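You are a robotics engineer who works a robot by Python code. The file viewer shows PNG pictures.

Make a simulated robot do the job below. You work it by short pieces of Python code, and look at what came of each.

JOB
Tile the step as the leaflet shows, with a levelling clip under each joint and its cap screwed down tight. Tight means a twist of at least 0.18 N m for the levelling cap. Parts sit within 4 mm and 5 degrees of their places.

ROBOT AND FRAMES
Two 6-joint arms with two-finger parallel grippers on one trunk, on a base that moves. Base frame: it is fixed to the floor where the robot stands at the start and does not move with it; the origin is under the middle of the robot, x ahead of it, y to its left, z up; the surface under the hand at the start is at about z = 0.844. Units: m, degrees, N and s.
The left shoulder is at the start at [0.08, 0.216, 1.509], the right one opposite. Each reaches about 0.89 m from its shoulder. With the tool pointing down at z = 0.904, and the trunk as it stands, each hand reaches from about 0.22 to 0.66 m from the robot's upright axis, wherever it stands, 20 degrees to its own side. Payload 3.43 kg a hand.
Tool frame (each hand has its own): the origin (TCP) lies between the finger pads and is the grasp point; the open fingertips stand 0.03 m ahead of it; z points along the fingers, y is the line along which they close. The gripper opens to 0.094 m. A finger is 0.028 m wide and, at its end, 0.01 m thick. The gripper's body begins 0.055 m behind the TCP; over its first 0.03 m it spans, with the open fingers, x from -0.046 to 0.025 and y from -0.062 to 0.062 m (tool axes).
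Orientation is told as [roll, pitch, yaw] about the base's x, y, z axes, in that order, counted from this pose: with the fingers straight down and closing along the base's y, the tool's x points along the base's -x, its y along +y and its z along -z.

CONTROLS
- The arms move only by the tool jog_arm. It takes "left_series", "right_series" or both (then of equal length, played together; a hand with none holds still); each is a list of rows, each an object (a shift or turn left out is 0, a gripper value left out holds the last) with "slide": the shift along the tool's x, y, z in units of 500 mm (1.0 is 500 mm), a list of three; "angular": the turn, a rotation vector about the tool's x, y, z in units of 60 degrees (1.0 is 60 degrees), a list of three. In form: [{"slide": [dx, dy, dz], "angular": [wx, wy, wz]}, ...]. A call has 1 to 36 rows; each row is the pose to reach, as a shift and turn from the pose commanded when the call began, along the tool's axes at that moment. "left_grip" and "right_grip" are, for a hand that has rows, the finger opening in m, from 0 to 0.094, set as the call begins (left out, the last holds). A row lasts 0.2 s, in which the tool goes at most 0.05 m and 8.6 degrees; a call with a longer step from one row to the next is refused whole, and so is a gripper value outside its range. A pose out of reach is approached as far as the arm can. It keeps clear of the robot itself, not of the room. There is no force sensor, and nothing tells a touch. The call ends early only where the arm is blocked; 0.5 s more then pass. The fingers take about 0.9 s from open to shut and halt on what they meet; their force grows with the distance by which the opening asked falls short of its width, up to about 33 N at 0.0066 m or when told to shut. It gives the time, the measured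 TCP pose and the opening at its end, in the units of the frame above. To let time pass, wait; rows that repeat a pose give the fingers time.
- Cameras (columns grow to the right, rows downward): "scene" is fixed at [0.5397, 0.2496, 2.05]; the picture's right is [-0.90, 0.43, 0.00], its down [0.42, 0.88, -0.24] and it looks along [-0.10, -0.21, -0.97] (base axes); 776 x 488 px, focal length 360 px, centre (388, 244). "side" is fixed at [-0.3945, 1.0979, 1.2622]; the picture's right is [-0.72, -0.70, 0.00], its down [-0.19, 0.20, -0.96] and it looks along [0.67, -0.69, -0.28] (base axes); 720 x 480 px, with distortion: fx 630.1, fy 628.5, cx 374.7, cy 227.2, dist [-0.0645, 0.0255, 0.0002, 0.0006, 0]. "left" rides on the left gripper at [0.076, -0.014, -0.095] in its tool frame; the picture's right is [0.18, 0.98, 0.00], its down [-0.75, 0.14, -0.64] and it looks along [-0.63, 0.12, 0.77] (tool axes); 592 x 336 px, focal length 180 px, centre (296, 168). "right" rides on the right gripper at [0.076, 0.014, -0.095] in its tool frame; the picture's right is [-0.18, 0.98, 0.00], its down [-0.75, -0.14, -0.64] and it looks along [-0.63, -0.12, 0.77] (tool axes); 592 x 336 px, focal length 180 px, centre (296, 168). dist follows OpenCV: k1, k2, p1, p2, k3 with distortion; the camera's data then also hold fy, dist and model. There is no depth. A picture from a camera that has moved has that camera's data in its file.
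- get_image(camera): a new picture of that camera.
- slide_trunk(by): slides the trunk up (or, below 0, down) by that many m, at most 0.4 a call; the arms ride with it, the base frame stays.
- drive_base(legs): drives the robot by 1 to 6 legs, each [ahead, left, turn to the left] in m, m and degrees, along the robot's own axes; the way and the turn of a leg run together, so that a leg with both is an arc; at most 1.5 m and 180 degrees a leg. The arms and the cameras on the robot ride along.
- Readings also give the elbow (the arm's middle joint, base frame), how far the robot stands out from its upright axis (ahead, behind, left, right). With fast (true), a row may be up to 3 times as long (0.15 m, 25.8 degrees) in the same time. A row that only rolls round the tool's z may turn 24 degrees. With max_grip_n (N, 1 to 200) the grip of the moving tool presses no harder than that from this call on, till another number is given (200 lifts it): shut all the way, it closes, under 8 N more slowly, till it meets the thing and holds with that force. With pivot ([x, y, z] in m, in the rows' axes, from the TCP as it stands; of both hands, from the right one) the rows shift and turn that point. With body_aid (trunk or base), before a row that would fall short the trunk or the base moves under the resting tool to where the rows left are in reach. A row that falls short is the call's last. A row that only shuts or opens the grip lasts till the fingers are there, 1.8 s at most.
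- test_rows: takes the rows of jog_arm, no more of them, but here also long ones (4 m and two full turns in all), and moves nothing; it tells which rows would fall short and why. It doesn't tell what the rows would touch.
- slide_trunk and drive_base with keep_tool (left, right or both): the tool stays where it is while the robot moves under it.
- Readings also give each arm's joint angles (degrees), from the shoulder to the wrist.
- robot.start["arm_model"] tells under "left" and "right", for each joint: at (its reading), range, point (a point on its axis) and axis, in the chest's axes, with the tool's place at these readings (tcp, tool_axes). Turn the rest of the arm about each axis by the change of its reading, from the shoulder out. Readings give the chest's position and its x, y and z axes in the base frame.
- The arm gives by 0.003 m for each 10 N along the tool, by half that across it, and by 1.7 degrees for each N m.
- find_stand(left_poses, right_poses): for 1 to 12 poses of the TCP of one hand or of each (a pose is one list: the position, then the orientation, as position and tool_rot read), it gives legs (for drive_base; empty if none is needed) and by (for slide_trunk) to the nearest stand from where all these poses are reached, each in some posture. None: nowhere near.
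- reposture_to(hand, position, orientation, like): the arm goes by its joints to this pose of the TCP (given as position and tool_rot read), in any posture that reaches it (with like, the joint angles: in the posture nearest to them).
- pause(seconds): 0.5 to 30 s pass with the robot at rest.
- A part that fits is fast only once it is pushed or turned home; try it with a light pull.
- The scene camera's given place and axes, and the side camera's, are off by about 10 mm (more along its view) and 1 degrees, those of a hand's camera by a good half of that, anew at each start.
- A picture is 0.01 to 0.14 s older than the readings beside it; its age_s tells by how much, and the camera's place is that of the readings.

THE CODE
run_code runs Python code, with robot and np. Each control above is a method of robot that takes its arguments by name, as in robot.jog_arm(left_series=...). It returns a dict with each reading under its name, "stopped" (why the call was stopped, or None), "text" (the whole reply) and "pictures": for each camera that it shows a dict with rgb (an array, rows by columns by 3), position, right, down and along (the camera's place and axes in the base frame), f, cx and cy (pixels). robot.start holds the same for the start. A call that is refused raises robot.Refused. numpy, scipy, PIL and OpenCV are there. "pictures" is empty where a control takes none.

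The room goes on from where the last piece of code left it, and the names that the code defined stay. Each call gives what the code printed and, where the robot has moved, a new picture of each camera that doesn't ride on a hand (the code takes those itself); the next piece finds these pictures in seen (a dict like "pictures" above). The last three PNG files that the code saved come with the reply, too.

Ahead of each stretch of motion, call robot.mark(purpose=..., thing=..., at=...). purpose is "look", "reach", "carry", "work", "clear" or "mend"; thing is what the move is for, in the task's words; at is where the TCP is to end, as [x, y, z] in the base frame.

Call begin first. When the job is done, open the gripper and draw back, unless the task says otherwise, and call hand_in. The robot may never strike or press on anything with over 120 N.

Request:
begin()

```text
The code runs in /workdir/runs/start0.
time_s: 0.0
left_position: [0.6248, 0.1569, 1.0825]
left_tool_rot: [0.0, 0.1, -0.1]
left_opening: 0.0941
left_joint angles: [-6.2, 34.1, 0.0, 73.2, 0.0, -107.2, 6.1]
left_elbow: [0.3144, 0.1922, 1.2297]
right_position: [0.4606, -0.2657, 1.0501]
right_tool_rot: [0.0, -0.3, 0.0]
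right_opening: 0.094
right_joint angles: [7.5, 6.9, 0.0, 108.5, 0.0, -115.2, -7.5]
right_elbow: [0.1591, -0.226, 1.1539]
trunk travel left (down, up): [-0.84, 0.0]
robot x, y, heading: [-0.0033, -0.0027, -0.2]
stands out: [0.671, 0.332, 0.304, 0.328]
chest position: [-0.0002, 0.0002, 1.5083]
chest axes: [[1.0, 0.0, -0.0003], [0.0, 1.0, 0.0], [0.0003, 0.0, 1.0]]
at 0 s; pictures: scene, side
```

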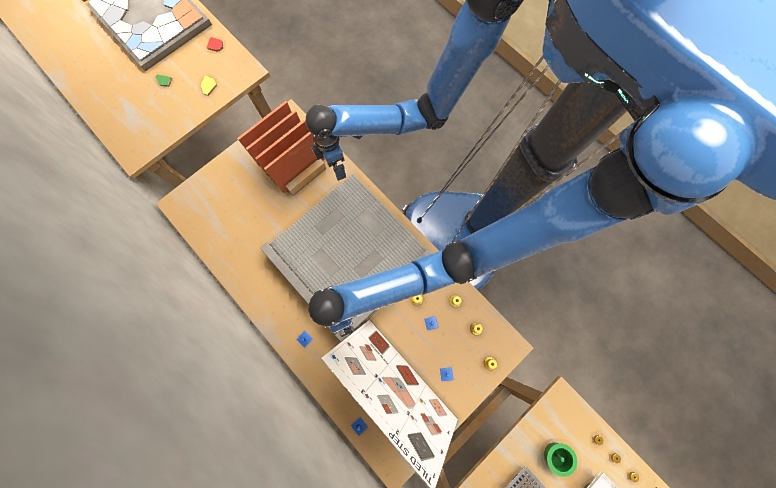

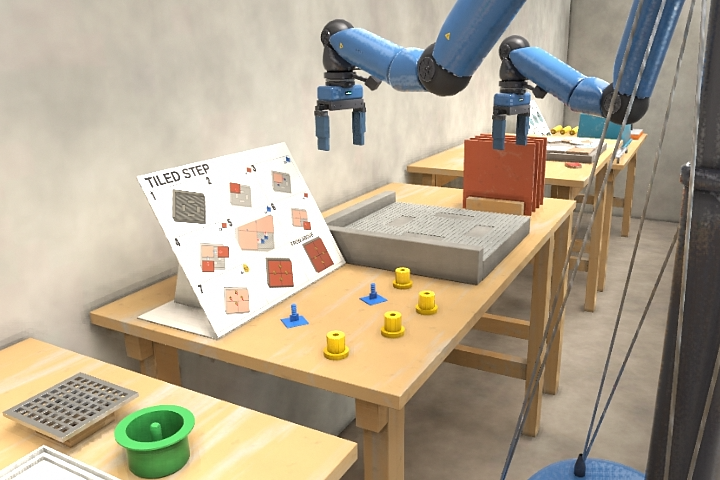

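```python
from PIL import Image
import cv2
def save(p,name,scale=1,crop=None):
    a=p['rgb'] if isinstance(p,dict) else p
    im=Image.fromarray(a)
    if crop: im=im.crop(crop)
    if scale!=1: im=im.resize((int(im.width*scale),int(im.height*scale)),Image.LANCZOS)
    im.save(name)
print(robot.start.keys())
S=robot.start['pictures']
for k in S: print(k,{a:b for a,b in S[k].items() if a!='rgb'})
L=robot.get_image(camera='left'); R=robot.get_image(camera='right')
print(L['text'])
save(L['pictures']['left'],'l.png',2); save(R['pictures']['right'],'r.png',2)
save(S['side'],'s.png',4,(120,130,360,350))
print(robot.start['arm_model'])
```

```text
dict_keys(['stopped', 'text', 'time_s', 'left_position', 'left_tool_rot', 'left_opening', 'left_joint angles', 'left_elbow', 'right_position', 'right_tool_rot', 'right_opening', 'right_joint angles', 'right_elbow', 'trunk travel left (down, up)', 'robot x, y, heading', 'stands out', 'chest position', 'chest axes', 'pictures', 'arm_model'])
scene {'position': array([0.5397, 0.2496, 2.05  ]), 'right': array([-0.9014,  0.433 ,  0.    ]), 'down': array([ 0.4207,  0.8758, -0.2368]), 'along': array([-0.1025, -0.2135, -0.9716]), 'f': 359.6, 'cx': 388.0, 'cy': 244.0, 'age_s': 0.038}
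right {'position': array([ 0.3857, -0.2528,  1.1471]), 'right': array([1.863e-01, 9.825e-01, 9.000e-04]), 'down': array([ 0.7503, -0.1428,  0.6456]), 'along': array([ 0.6344, -0.1196, -0.7637]), 'f': 179.8, 'cx': 296.0, 'cy': 168.0, 'age_s': 0.022}
left {'position': array([0.5487, 0.143 , 1.1787]), 'right': array([-0.1819,  0.9833,  0.0021]), 'down': array([0.7535, 0.138 , 0.6428]), 'along': array([ 0.6318,  0.1186, -0.7661]), 'f': 179.8, 'cx': 296.0, 'cy': 168.0, 'age_s': 0.016}
side {'position': array([-0.3945,  1.0979,  1.2622]), 'right': array([-0.717 , -0.6971,  0.    ]), 'down': array([-0.1923,  0.1978, -0.9612]), 'along': array([ 0.67  , -0.6892, -0.2759]), 'f': 630.1, 'cx': 374.7, 'cy': 227.2, 'fy': 628.5, 'dist': array([-0.0645,  0.0255,  0.0002,  0.0006,  0.    ]), 'model': 'radial', 'age_s': 0.03}
taken
{'left': {'at': [-6.2, 34.08, 0.0, 73.16, -0.04, -107.23, 6.09], 'range': [[-107.0, 107.0], [-66.0, 124.0], [0.0, 0.0], [2.0, 147.0], [-164.0, 164.0], [-115.0, 115.0], [-172.0, 172.0]], 'point': [[0.0796, 0.2157, 0.1021], [0.0796, 0.2157, 0.0002], [0.1402, 0.2091, -0.0898], [0.3121, 0.1904, -0.2792], [0.4195, 0.1788, -0.2844], [0.6245, 0.1565, -0.2203], [0.6245, 0.1565, -0.2903]], 'axis': [[-0.0003, 0.0, 1.0], [-0.108, -0.9942, 0.0], [0.0, 0.0, 0.0], [-0.108, -0.9942, 0.0], [-0.9494, 0.1031, -0.2965], [-0.1078, -0.9942, -0.0006], [-0.0005, -0.0006, 1.0]], 'slides': [False, False, False, False, False, False, False], 'tcp': [0.6246, 0.1566, -0.4253], 'tool_axes': [[-1.0, 0.0016, -0.0005], [0.0016, 1.0, 0.0006], [0.0005, 0.0006, -1.0]]}, 'right': {'at': [7.53, 6.91, 0.0, 108.45, 0.0, -115.16, -7.53], 'range': [[-107.0, 107.0], [-66.0, 124.0], [0.0, 0.0], [2.0, 147.0], [-164.0, 164.0], [-115.0, 115.0], [-172.0, 172.0]], 'point': [[0.0796, -0.2156, 0.1021], [0.0796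, -0.2156, 0.0002], [0.0926, -0.2173, -0.1077], [0.1594, -0.2261, -0.3551], [0.2661, -0.2403, -0.345], [0.4595, -0.2658, -0.2524], [0.4598, -0.2659, -0.3224]], 'axis': [[0.0003, 0.0, -1.0], [-0.1311, -0.9914, 0.0], [0.0, 0.0, 0.0], [-0.1311, -0.9914, 0.0], [0.8957, -0.1185, 0.4286], [-0.1311, -0.9914, 0.0001], [0.0037, -0.0006, -1.0]], 'slides': [False, False, False, False, False, False, False], 'tcp': [0.4603, -0.2659, -0.4574], 'tool_axes': [[-1.0, 0.0, -0.0037], [0.0, 1.0, -0.0006], [0.0037, -0.0006, -1.0]]}}
at 0 s; pictures: l.png, r.png, s.png
```

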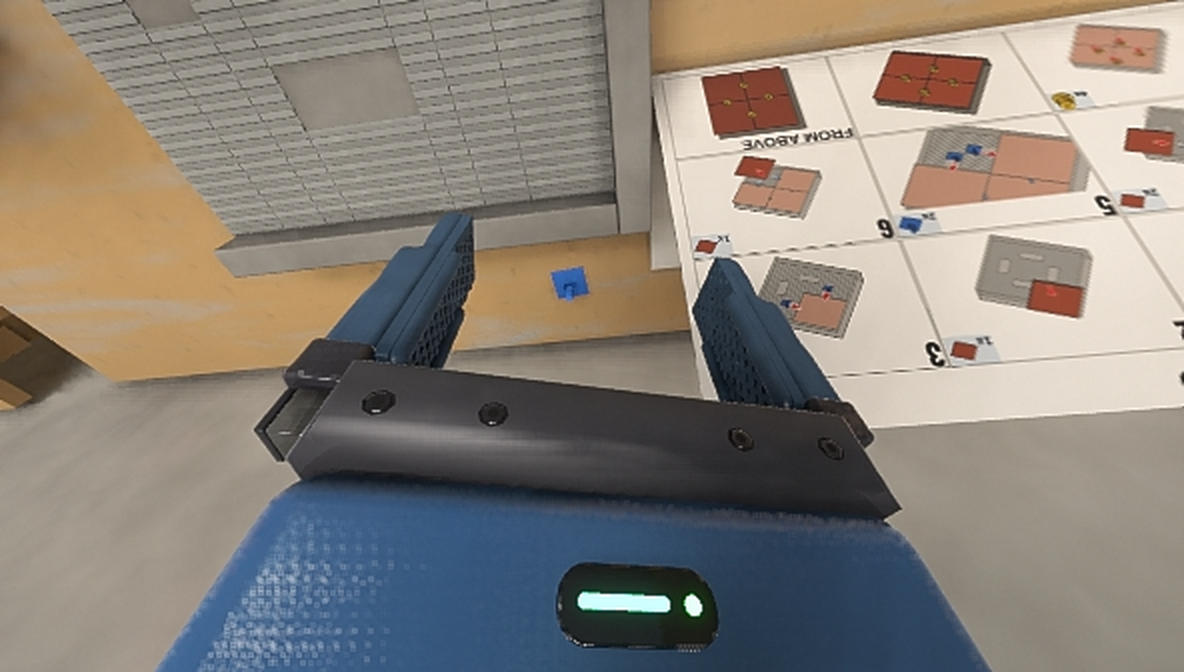

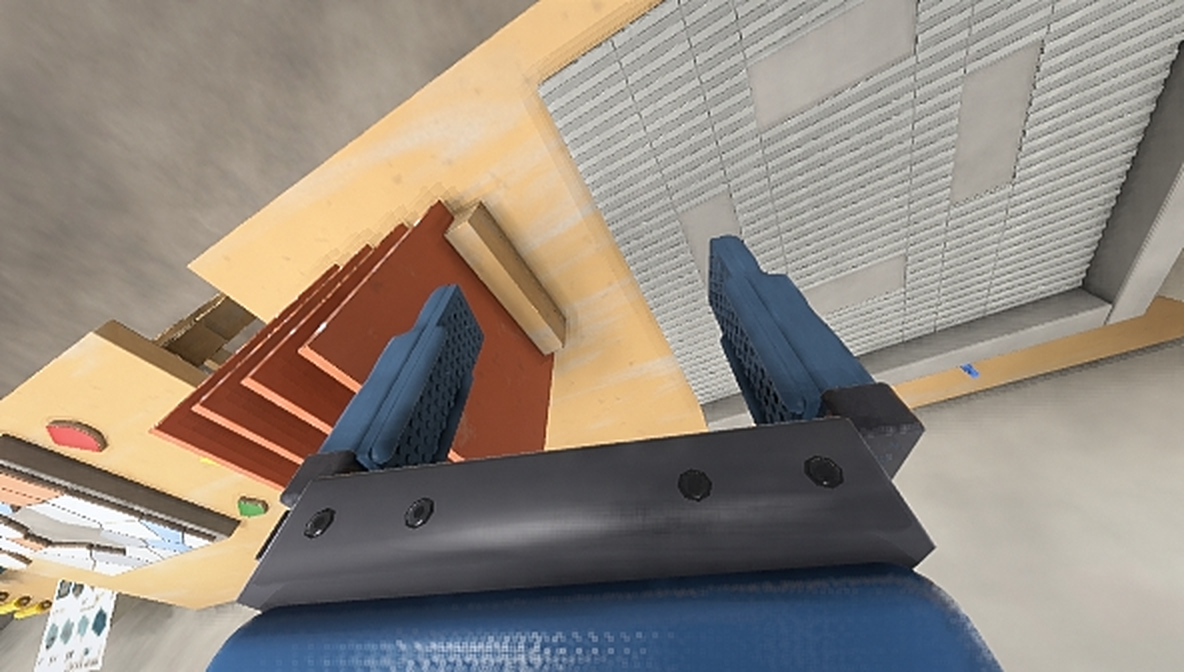

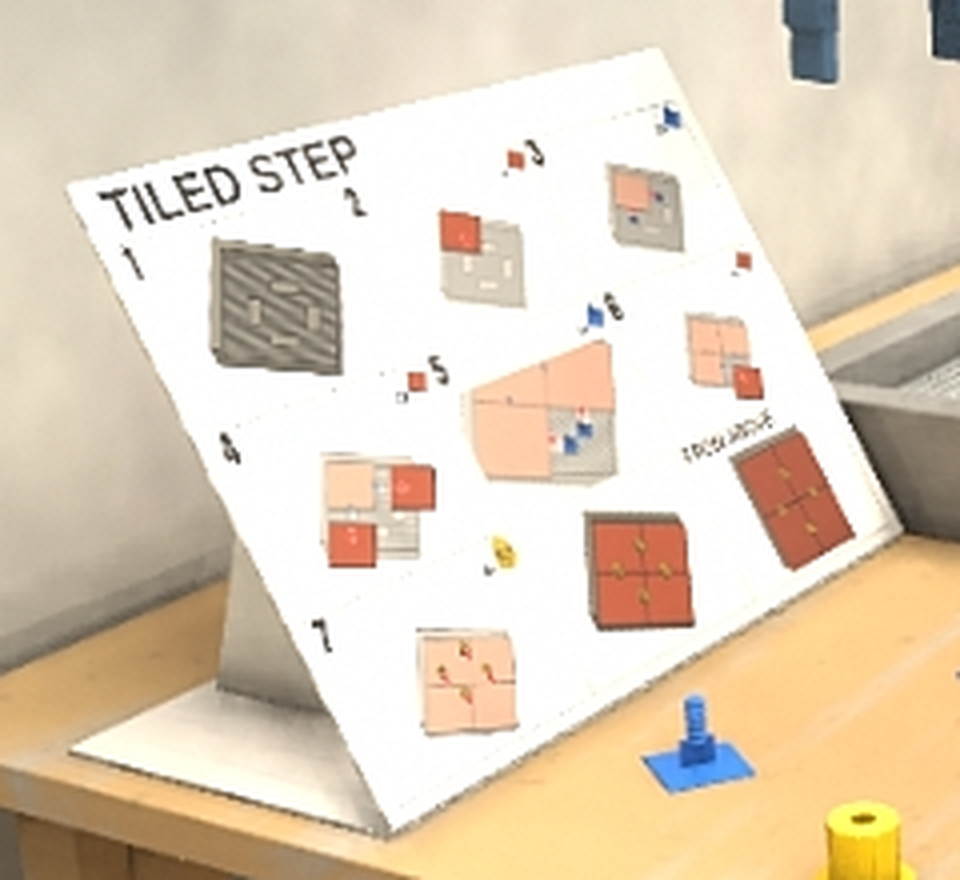

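```python
L0=L['pictures']['left']; R0=R['pictures']['right']
im=Image.fromarray(L0['rgb']).crop((320,0,592,200)).rotate(180).resize((272*5,1000),Image.LANCZOS); im.save('a.png')
save(S['scene'],'b.png',4,(220,80,560,400))
save(S['side'],'c.png',4,(260,120,580,370))
```

```text
at 0 s; pictures: a.png, b.png, c.png
```

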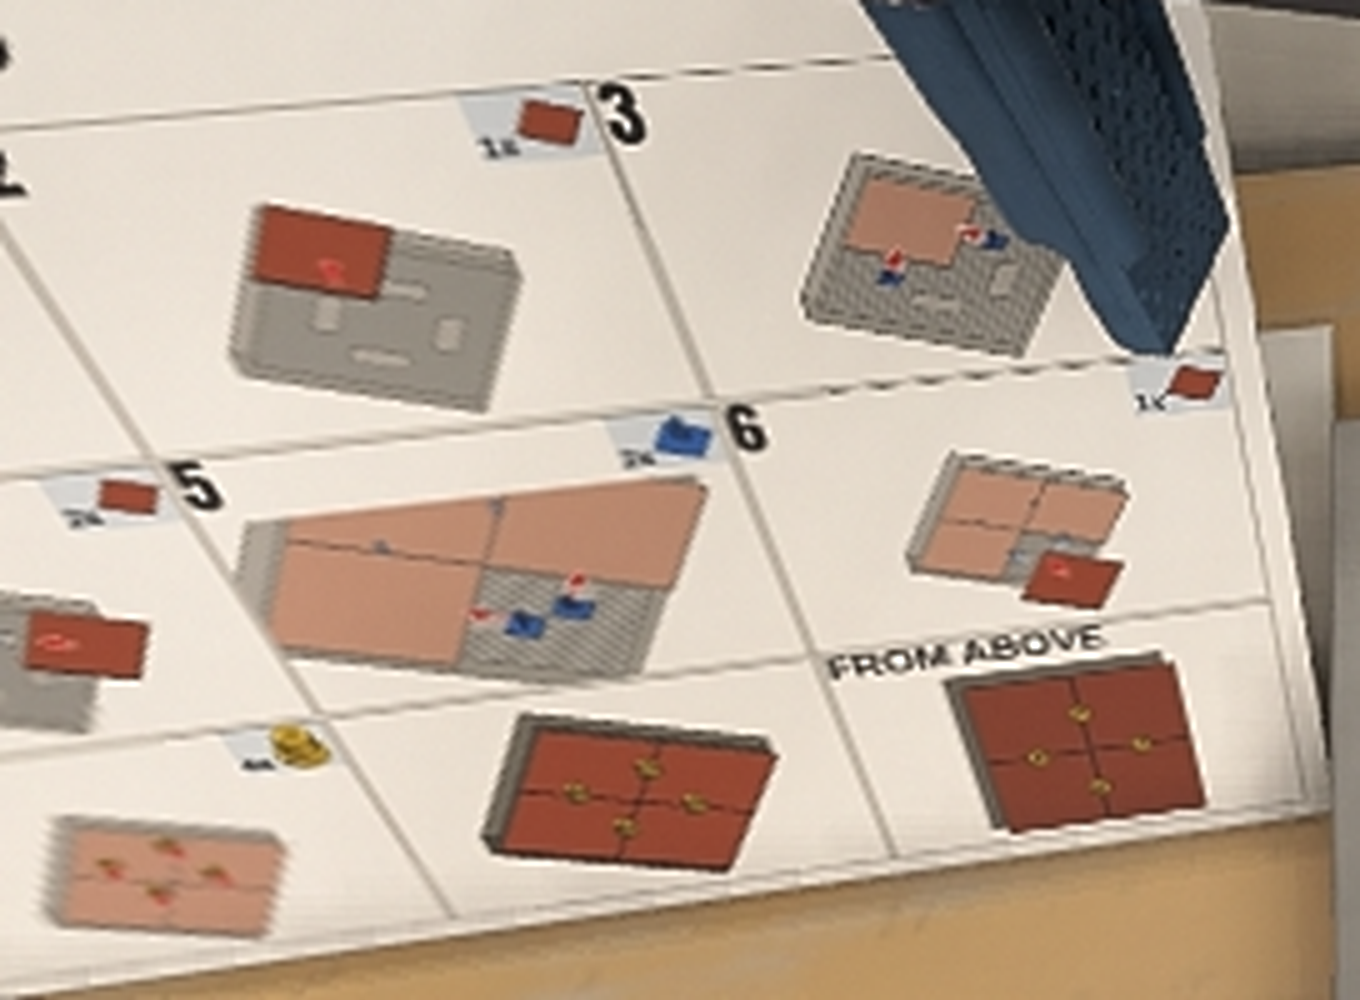

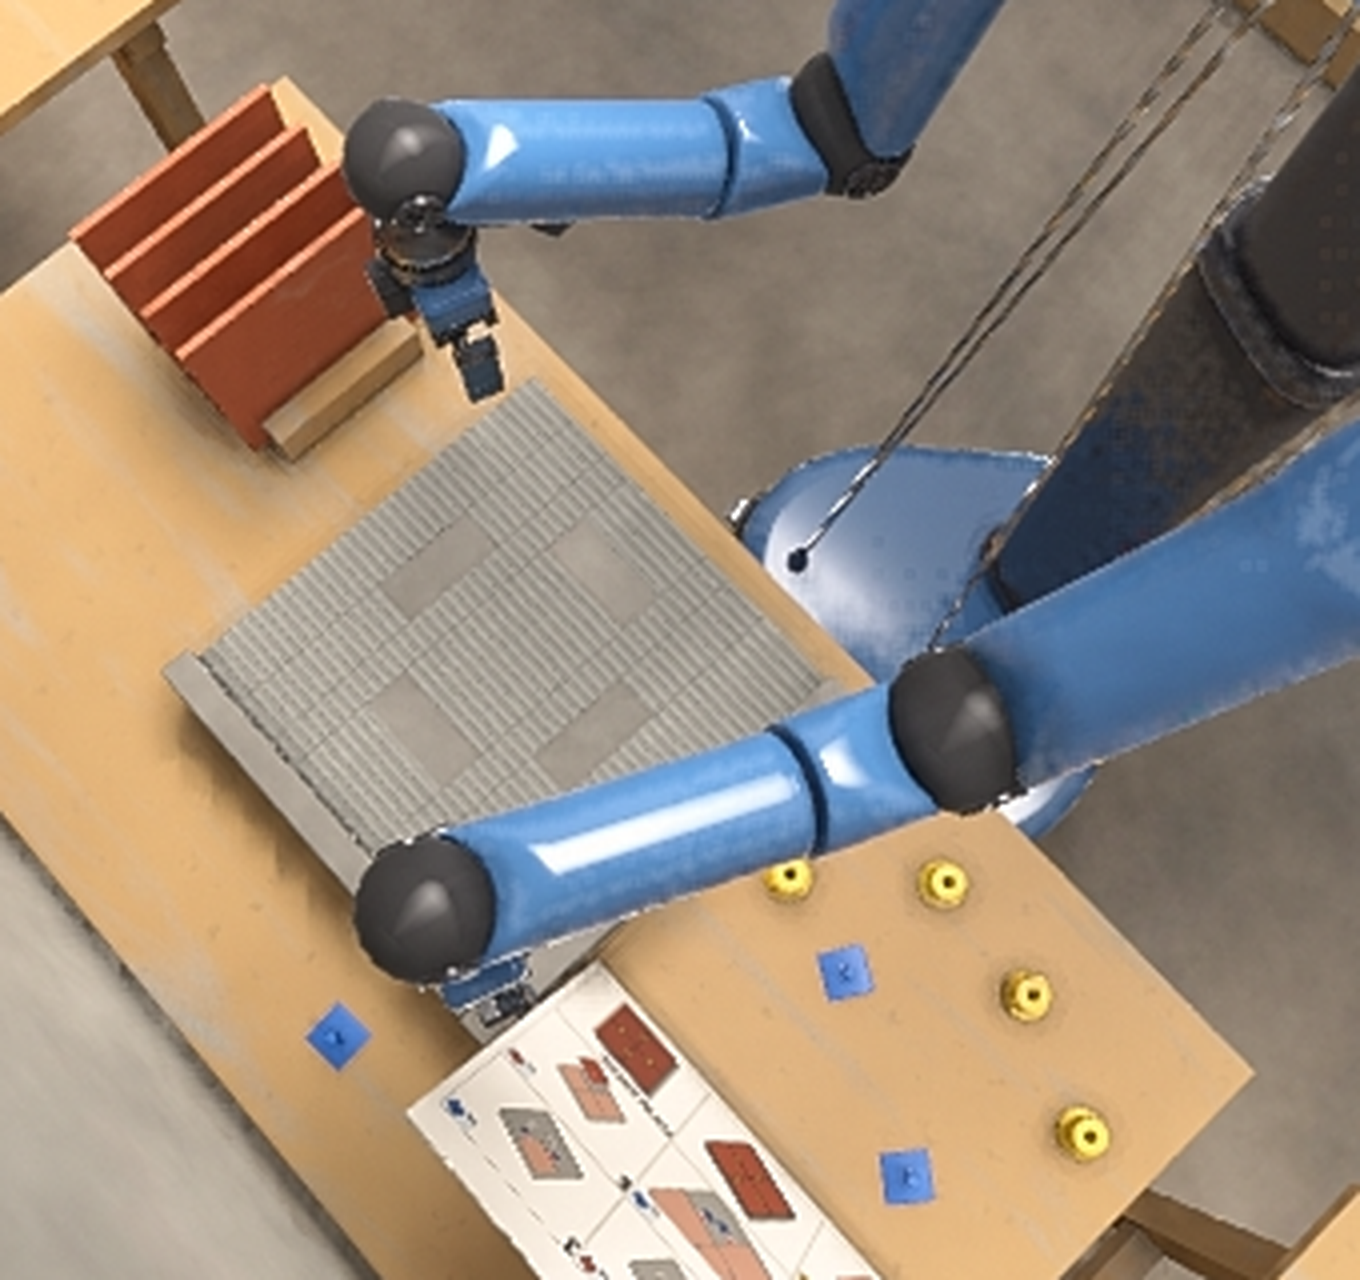

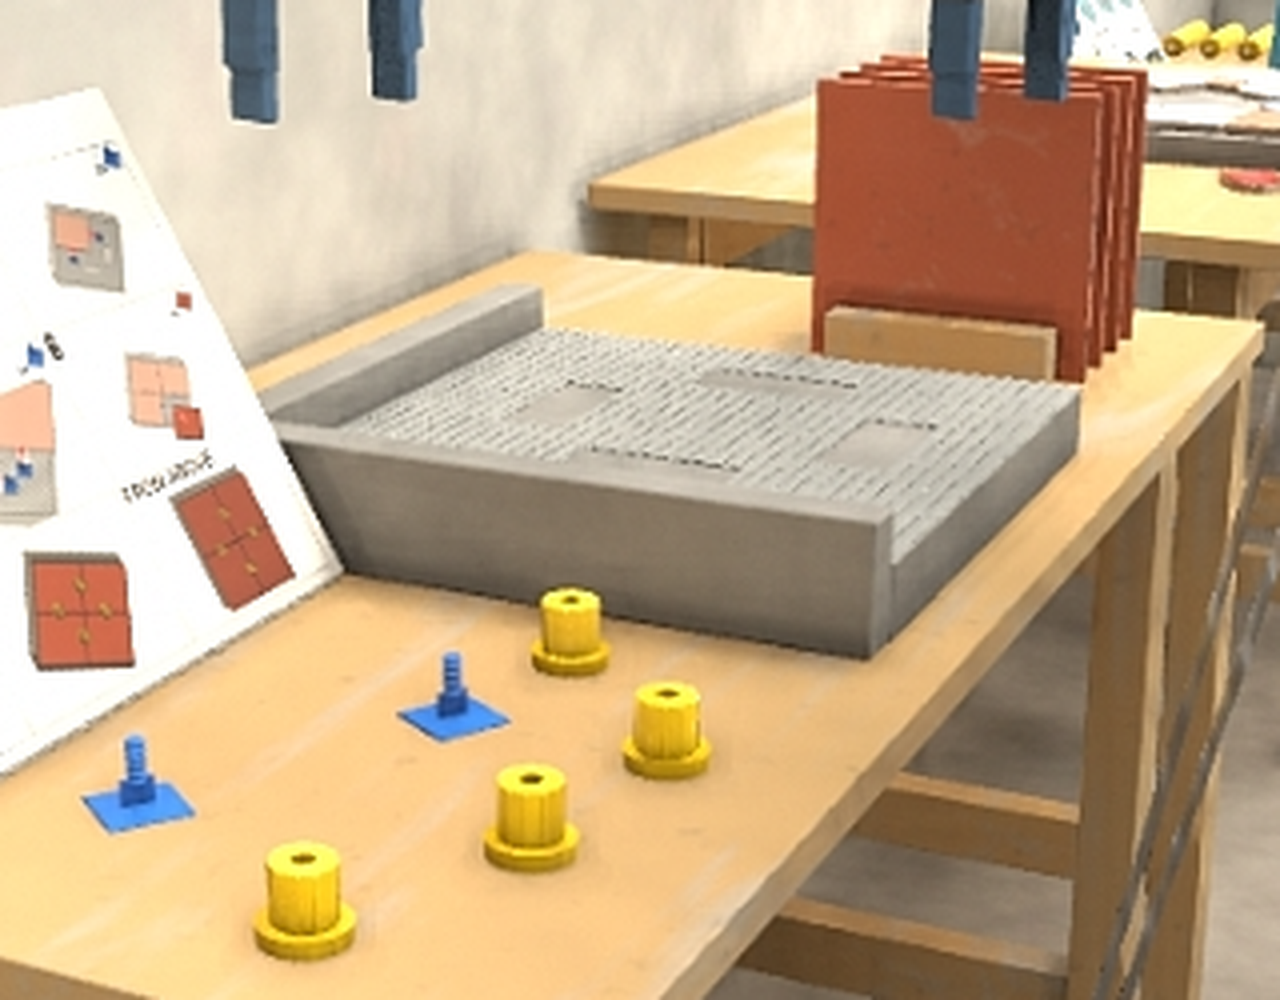

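```python
np.set_printoptions(precision=4,suppress=True,linewidth=160)
def ray(p,u,v):
    if 'dist' in p:
        K=np.array([[p['f'],0,p['cx']],[0,p['fy'],p['cy']],[0,0,1]])
        x,y=cv2.undistortPoints(np.array([[[u,v]]],float),K,np.array(p['dist']))[0,0]
    else: x,y=(u-p['cx'])/p['f'],(v-p['cy'])/p['f']
    d=x*np.array(p['right'])+y*np.array(p['down'])+np.array(p['along'])
    return np.array(p['position']),d/np.linalg.norm(d)
def onz(p,u,v,z):
    o,d=ray(p,u,v); return o+d*(z-o[2])/d[2]
def proj(p,X):
    X=np.array(X,float)-p['position']; z=X@p['along']; x=X@p['right']/z; y=X@p['down']/z
    if 'dist' in p:
        k1,k2,p1,p2,k3=p['dist']; r2=x*x+y*y; s=1+k1*r2+k2*r2*r2
        x,y=x*s+2*p1*x*y+p2*(r2+2*x*x),y*s+p1*(r2+2*y*y)+2*p2*x*y
        return np.stack([p['f']*x+p['cx'],p['fy']*y+p['cy']],-1)
    return np.stack([p['f']*x+p['cx'],p['f']*y+p['cy']],-1)
def tri(obs):
    A=np.zeros((3,3));b=np.zeros(3);rs=[]
    for p,u,v in obs:
        o,d=ray(p,u,v);M=np.eye(3)-np.outer(d,d);A+=M;b+=M@o;rs.append((o,M))
    X=np.linalg.solve(A,b);return X,np.array([np.linalg.norm(M@(X-o)) for o,M in rs])
sc=S['scene'];sd=S['side']
b=lambda u,v:(sc,220+u/4,80+v/4)
c=lambda u,v:(sd,260+u/4,120+v/4)
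r=lambda u,v:(R0,u/2,v/2)
l=lambda u,v:(L0,u/2,v/2)
pts={'step near right top':[b(533,378),c(1079,386),r(540,88)],
'kerb far right outer':[b(163,672),c(515,285),l(232,278)],
'kerb far right inner':[b(190,652),c(543,288),l(215,250)],
'kerb near left inner':[b(822,682),c(892,510)],
'cap1':[b(790,874),c(571,598)],'cap2':[b(948,881),c(668,693)],'cap3':[b(1033,995),c(532,778)],'cap4':[b(1090,1137),c(303,858)],
'clipA':[b(846,972),c(453,715)],'clipB':[b(907,1177),c(138,806)],
'clipC':[b(338,1037),l(569,283)],
'tile1 top far':[b(181,356),c(818,82)],
'tile1 top near':[r(302,350),c(1100,93)],
'tile4 top near':[b(270,88),r(152,430),c(1146,72)],
'tile1 bot near':[r(441,200),c(1088,382)],
'table near left':[b(1254,1073),(sd,403,403)],
'table near right':[b(285,77),c(1262,324),r(188,266)],
'table far right':[(sc,158,205),c(530,251)],
}
for k,o in pts.items(): print(k,*tri(o))
print('tile4 far top', onz(*b(74,238),0.96))
print('clipD',onz(sc,359,427,0.81))
```

```text
step near right top [ 0.41   -0.299   0.8434] [0.0058 0.0025 0.0054]
kerb far right outer [ 0.805  -0.1867  0.8615] [0.0045 0.0058 0.0049]
kerb far right inner [ 0.7776 -0.1908  0.8617] [0.0049 0.0049 0.0076]
kerb near left inner [0.3072 0.0619 0.8643] [0.0037 0.0037]
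cap1 [0.4033 0.195  0.8274] [0.0005 0.0005]
cap2 [0.2863 0.2583 0.8269] [0.0011 0.0011]
cap3 [0.2671 0.3714 0.8264] [0.0011 0.0011]
cap4 [0.28   0.4899 0.8257] [0.0016 0.0016]
clipA [0.3943 0.2888 0.7939] [0.0012 0.0012]
clipB [0.4246 0.4583 0.7915] [0.0014 0.0014]
clipC [0.8097 0.1538 0.7606] [0.0068 0.0068]
tile1 top far [ 0.6724 -0.3669  1.0054] [0.0004 0.0004]
tile1 top near [ 0.4778 -0.4205  1.0126] [0.0015 0.0015]
tile4 top near [ 0.5197 -0.5571  1.011 ] [0.0014 0.0027 0.0022]
tile1 bot near [ 0.472  -0.4142  0.8119] [0.0049 0.0049]
table near left [0.1189 0.5126 0.7817] [0.0002 0.0002]
table near right [ 0.4966 -0.7294  0.7935] [0.0011 0.0019 0.0011]
table far right [ 1.1066 -0.5319  0.7923] [0.0041 0.0041]
tile4 far top [ 0.7208 -0.5328  0.96  ]
clipD [0.7489 0.4736 0.81  ]
at 0 s; pictures: none, as the robot has not moved
```

```python
TH=np.radians(16.5)
def uv(X): X=np.array(X); return np.array([X[0]*np.cos(TH)+X[1]*np.sin(TH),-X[0]*np.sin(TH)+X[1]*np.cos(TH),X[2]])
s4=lambda u,v:(sd,120+u/4,130+v/4)
for k,o in {'leaf top right':[b(407,1110),s4(657,46)],'leaf bot right':[b(598,958),s4(903,530),l(655,78)],'leaf bot left':[(sc,459,420),s4(388,830)]}.items():
    X,e=tri(o); print(k,X,uv(X),e)
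for k,o in pts.items(): print(k,uv(tri(o)[0]))
print('leaf top left',uv(onz(*s4(67,187),1.03)))
for z in (0.79,):
    print('D',uv(onz(sc,359,427,z)),'C',uv(onz(*b(338,1037),z)),uv(onz(*l(569,283),z)))
    print('table far edge',uv(onz(sc,158,205,z)),uv(onz(sc,385,487,z)))
    print('other table',uv(onz(sc,560,378,z)),uv(onz(sc,270,75,z)))
for z in (0.2,0.25,0.3): print('rod foot',onz(sc,419,220,z), onz(sd,581,470,z))
save(S['scene'],'a.png',6,(280,300,500,488))
save(S['side'],'b.png',8,(260,260,440,370))
save(S['side'],'c.png',2)
print({k:v for k,v in robot.start.items() if k not in('pictures','text','arm_model')})
```

```text
leaf top right [0.7259 0.2341 1.0596] [0.7625 0.0183 1.0596] [0.0006 0.0006]
leaf bot right [0.5729 0.1943 0.8026] [0.6045 0.0236 0.8026] [0.0101 0.0016 0.0096]
leaf bot left [0.455  0.5976 0.7976] [0.606  0.4438 0.7976] [0.0021 0.0021]
step near right top [ 0.3082 -0.4032  0.8434]
kerb far right outer [ 0.7188 -0.4077  0.8615]
kerb far right inner [ 0.6914 -0.4038  0.8617]
kerb near left inner [ 0.3121 -0.0279  0.8643]
cap1 [0.4421 0.0724 0.8274]
cap2 [0.3479 0.1664 0.8269]
cap3 [0.3616 0.2802 0.8264]
cap4 [0.4076 0.3902 0.8257]
clipA [0.4601 0.1649 0.7939]
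clipB [0.5373 0.3188 0.7915]
clipC [ 0.82   -0.0825  0.7606]
tile1 top far [ 0.5405 -0.5427  1.0054]
tile1 top near [ 0.3387 -0.5389  1.0126]
tile4 top near [ 0.34   -0.6818  1.011 ]
tile1 bot near [ 0.335  -0.5312  0.8119]
table near left [0.2596 0.4577 0.7817]
table near right [ 0.2689 -0.8404  0.7935]
table far right [ 0.9099 -0.8243  0.7923]
leaf top left [0.8659 0.3511 1.03  ]
D [0.8569 0.2439 0.79  ] C [ 0.8149 -0.0853  0.79  ] [ 0.8017 -0.0717  0.79  ]
table far edge [ 0.914  -0.8237  0.79  ] [0.909  0.4262 0.79  ]
other table [0.2668 0.578  0.79  ] [ 0.263  -0.9895  0.79  ]
rod foot [ 0.1366 -0.2045  0.2   ] [ 0.1856 -0.2743  0.2   ]
rod foot [ 0.1474 -0.1923  0.25  ] [ 0.1583 -0.2097  0.25  ]
rod foot [ 0.1583 -0.18    0.3   ] [ 0.131  -0.1451  0.3   ]
{'stopped': None, 'time_s': 0.0, 'left_position': [0.6248, 0.1569, 1.0825], 'left_tool_rot': [0.0, 0.1, -0.1], 'left_opening': 0.0941, 'left_joint angles': [-6.2, 34.1, 0.0, 73.2, 0.0, -107.2, 6.1], 'left_elbow': [0.3144, 0.1922, 1.2297], 'right_position': [0.4606, -0.2657, 1.0501], 'right_tool_rot': [0.0, -0.3, 0.0], 'right_opening': 0.094, 'right_joint angles': [7.5, 6.9, 0.0, 108.5, 0.0, -115.2, -7.5], 'right_elbow': [0.1591, -0.226, 1.1539], 'trunk travel left (down, up)': [-0.84, 0.0], 'robot x, y, heading': [-0.0033, -0.0027, -0.2], 'stands out': [0.671, 0.332, 0.304, 0.328], 'chest position': [-0.0002, 0.0002, 1.5083], 'chest axes': [[1.0, 0.0, -0.0003], [0.0, 1.0, 0.0], [0.0003, 0.0, 1.0]]}
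at 0 s; pictures: a.png, b.png, c.png
```

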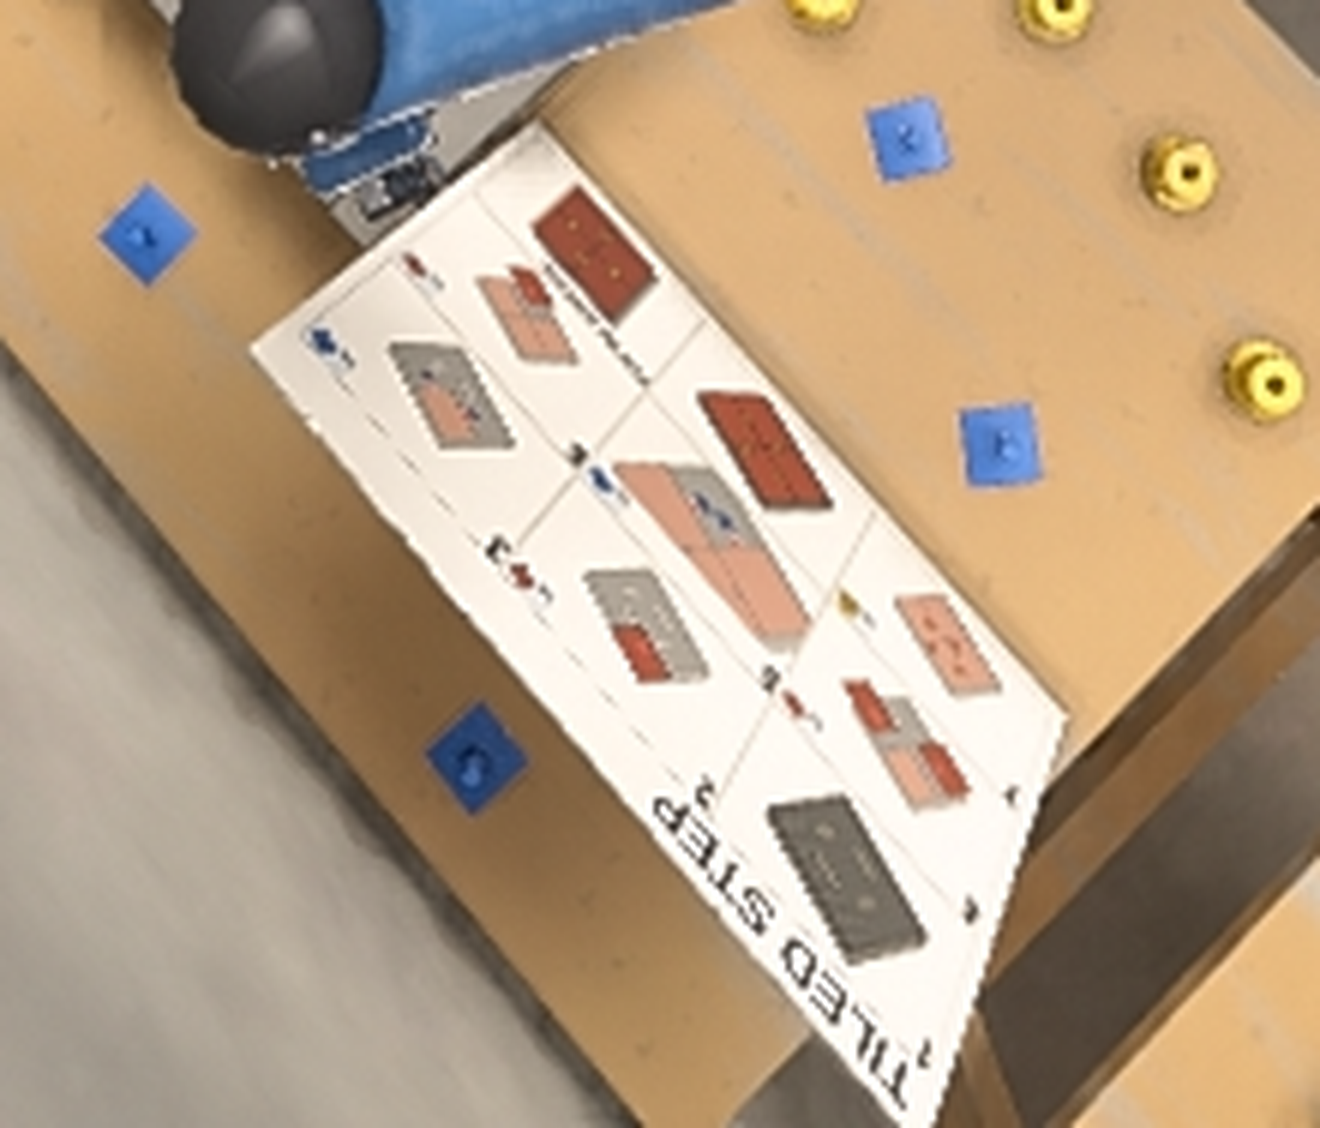

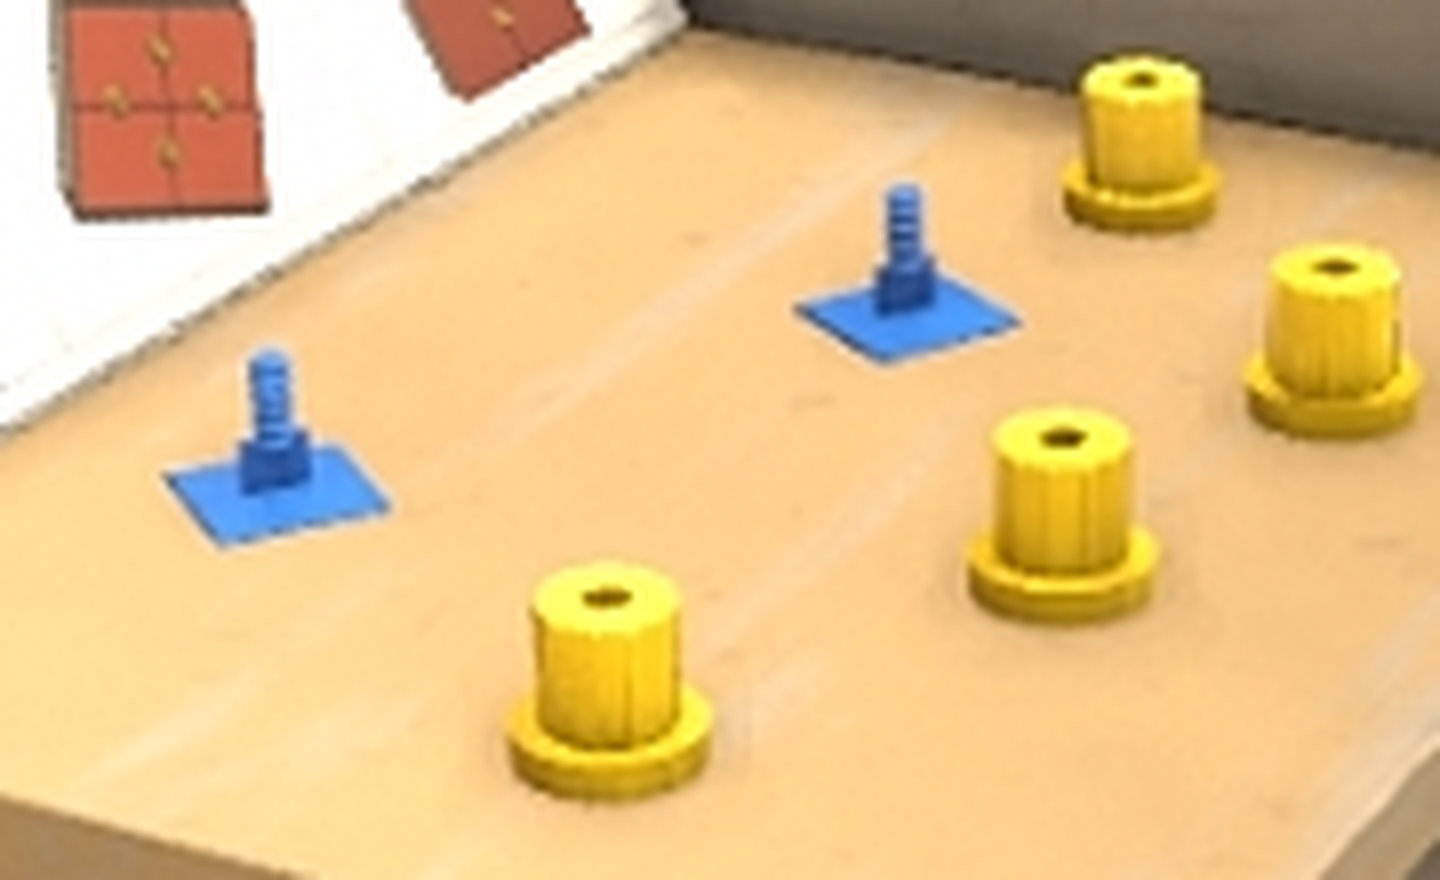

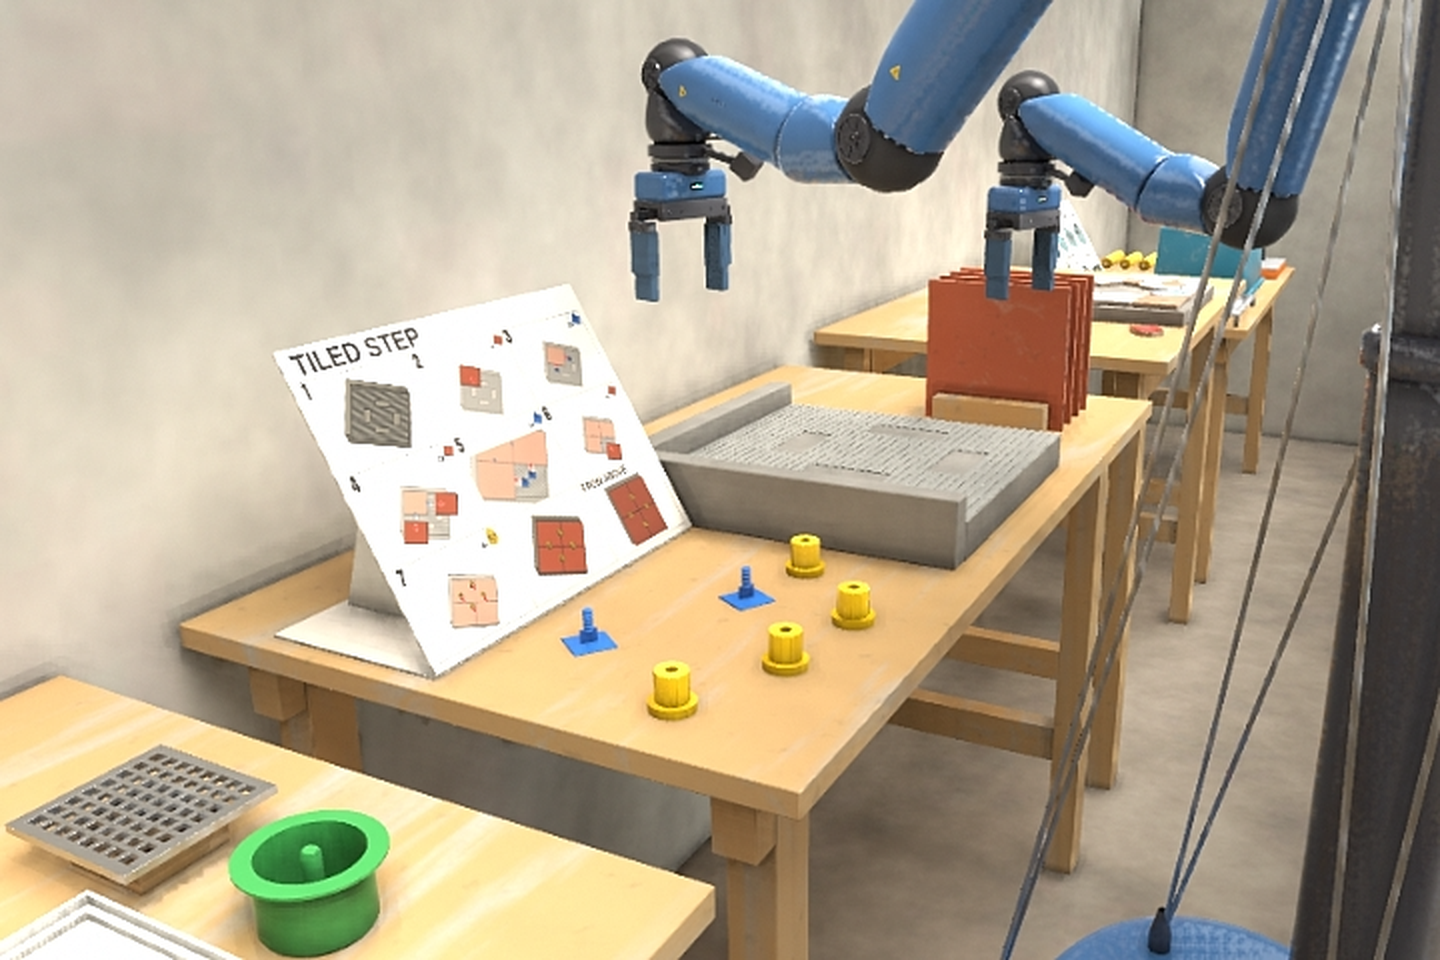

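```python
from scipy.spatial.transform import Rotation as Rot, Slerp
from scipy.optimize import least_squares
AM=robot.start['arm_model']
R0T=np.diag([-1.,1,-1])
def rpy2R(r): return Rot.from_euler('xyz',r,degrees=True).as_matrix()@R0T
def R2rpy(R): return Rot.from_matrix(R@R0T.T).as_euler('xyz',degrees=True)
def Rz(a): return Rot.from_euler('z',a,degrees=True).as_matrix()
def Ry(a): return Rot.from_euler('y',a,degrees=True).as_matrix()
def Rx(a): return Rot.from_euler('x',a,degrees=True).as_matrix()
def fk(h,q):
    m=AM[h];R=np.eye(3);t=np.zeros(3);P=[]
    for i in range(7):
        p=np.array(m['point'][i]);P.append(R@p+t)
        if i==2: continue
        a=np.array(m['axis'][i]);a=a/np.linalg.norm(a)
        Ri=Rot.from_rotvec(a*np.radians(q[i]-m['at'][i])).as_matrix()
        t=R@(p-Ri@p)+t;R=R@Ri
    return R@np.array(m['tcp'])+t,R@np.array(m['tool_axes']).T,np.array(P)
IDX=[0,1,3,4,5,6]
def ik(h,p,R,q0):
    rg=np.array(AM[h]['range'])[IDX]
    def full(x): q=np.zeros(7);q[IDX]=x;return q
    def f(x):
        pp,RR,_=fk(h,full(x));return np.r_[(pp-p)*1000,Rot.from_matrix(RR@R.T).as_rotvec()*200,(x-np.array(q0)[IDX])*1e-4]
    s=least_squares(f,np.clip(np.array(q0,float)[IDX],rg[:,0]+.01,rg[:,1]-.01),bounds=(rg[:,0],rg[:,1]),xtol=1e-6,ftol=1e-6)
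    return full(s.x),np.linalg.norm(s.fun[:6])
print(fk('right',robot.start['right_joint angles']))
# wires
def plane(p,a,b_):
    o,d1=ray(p,*a);_,d2=ray(p,*b_);n=np.cross(d1,d2);return n/np.linalg.norm(n),o
def line_at(pl1,pl2,z):
    A=np.array([pl1[0],pl2[0],[0,0,1]]);return np.linalg.solve(A,[pl1[0]@pl1[1],pl2[0]@pl2[1],z])
sc1=plane(sc,(419,220),(220+1210/4,80+10/4)); sc2=plane(sc,(419,220),(220+1250/4,80+20/4))
for nm,sdl in {'A':((1005/2,955/2),(1310/2,10/2)),'B':((1005/2,955/2),(1335/2,10/2))}.items():
    for s_ in (sc1,sc2): print(nm,[line_at(s_,plane(sd,*sdl),z) for z in (0.25,0.79,1.2)])
save(S['scene'],'a.png',4,(380,0,720,320))
save(R0,'b.png',4,(250,0,592,230))
save(L0,'c.png',4,(0,0,350,180))
```

```text
(array([ 0.4602, -0.2657, -0.4572]), array([[-1.    ,  0.    ,  0.0037],
       [ 0.    ,  1.    , -0.0006],
       [-0.0037, -0.0006, -1.    ]]), array([[ 0.0796, -0.2156,  0.1021],
       [ 0.0796, -0.2156,  0.0002],
       [ 0.0926, -0.2173, -0.1077],
       [ 0.1593, -0.2261, -0.3551],
       [ 0.266 , -0.2402, -0.3449],
       [ 0.4594, -0.2656, -0.2522],
       [ 0.4597, -0.2657, -0.3222]]))
A [array([ 0.3081, -0.1074,  0.25  ]), array([ 0.1874, -0.1007,  0.79  ]), array([ 0.0958, -0.0957,  1.2   ])]
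A [array([ 0.3116, -0.1162,  0.25  ]), array([ 0.1857, -0.0965,  0.79  ]), array([ 0.0902, -0.0815,  1.2   ])]
B [array([ 0.3072, -0.1078,  0.25  ]), array([ 0.1778, -0.1058,  0.79  ]), array([ 0.0795, -0.1043,  1.2   ])]
B [array([ 0.3106, -0.1167,  0.25  ]), array([ 0.176, -0.101,  0.79 ]), array([ 0.0737, -0.0891,  1.2   ])]
at 0 s; pictures: a.png, b.png, c.png
```

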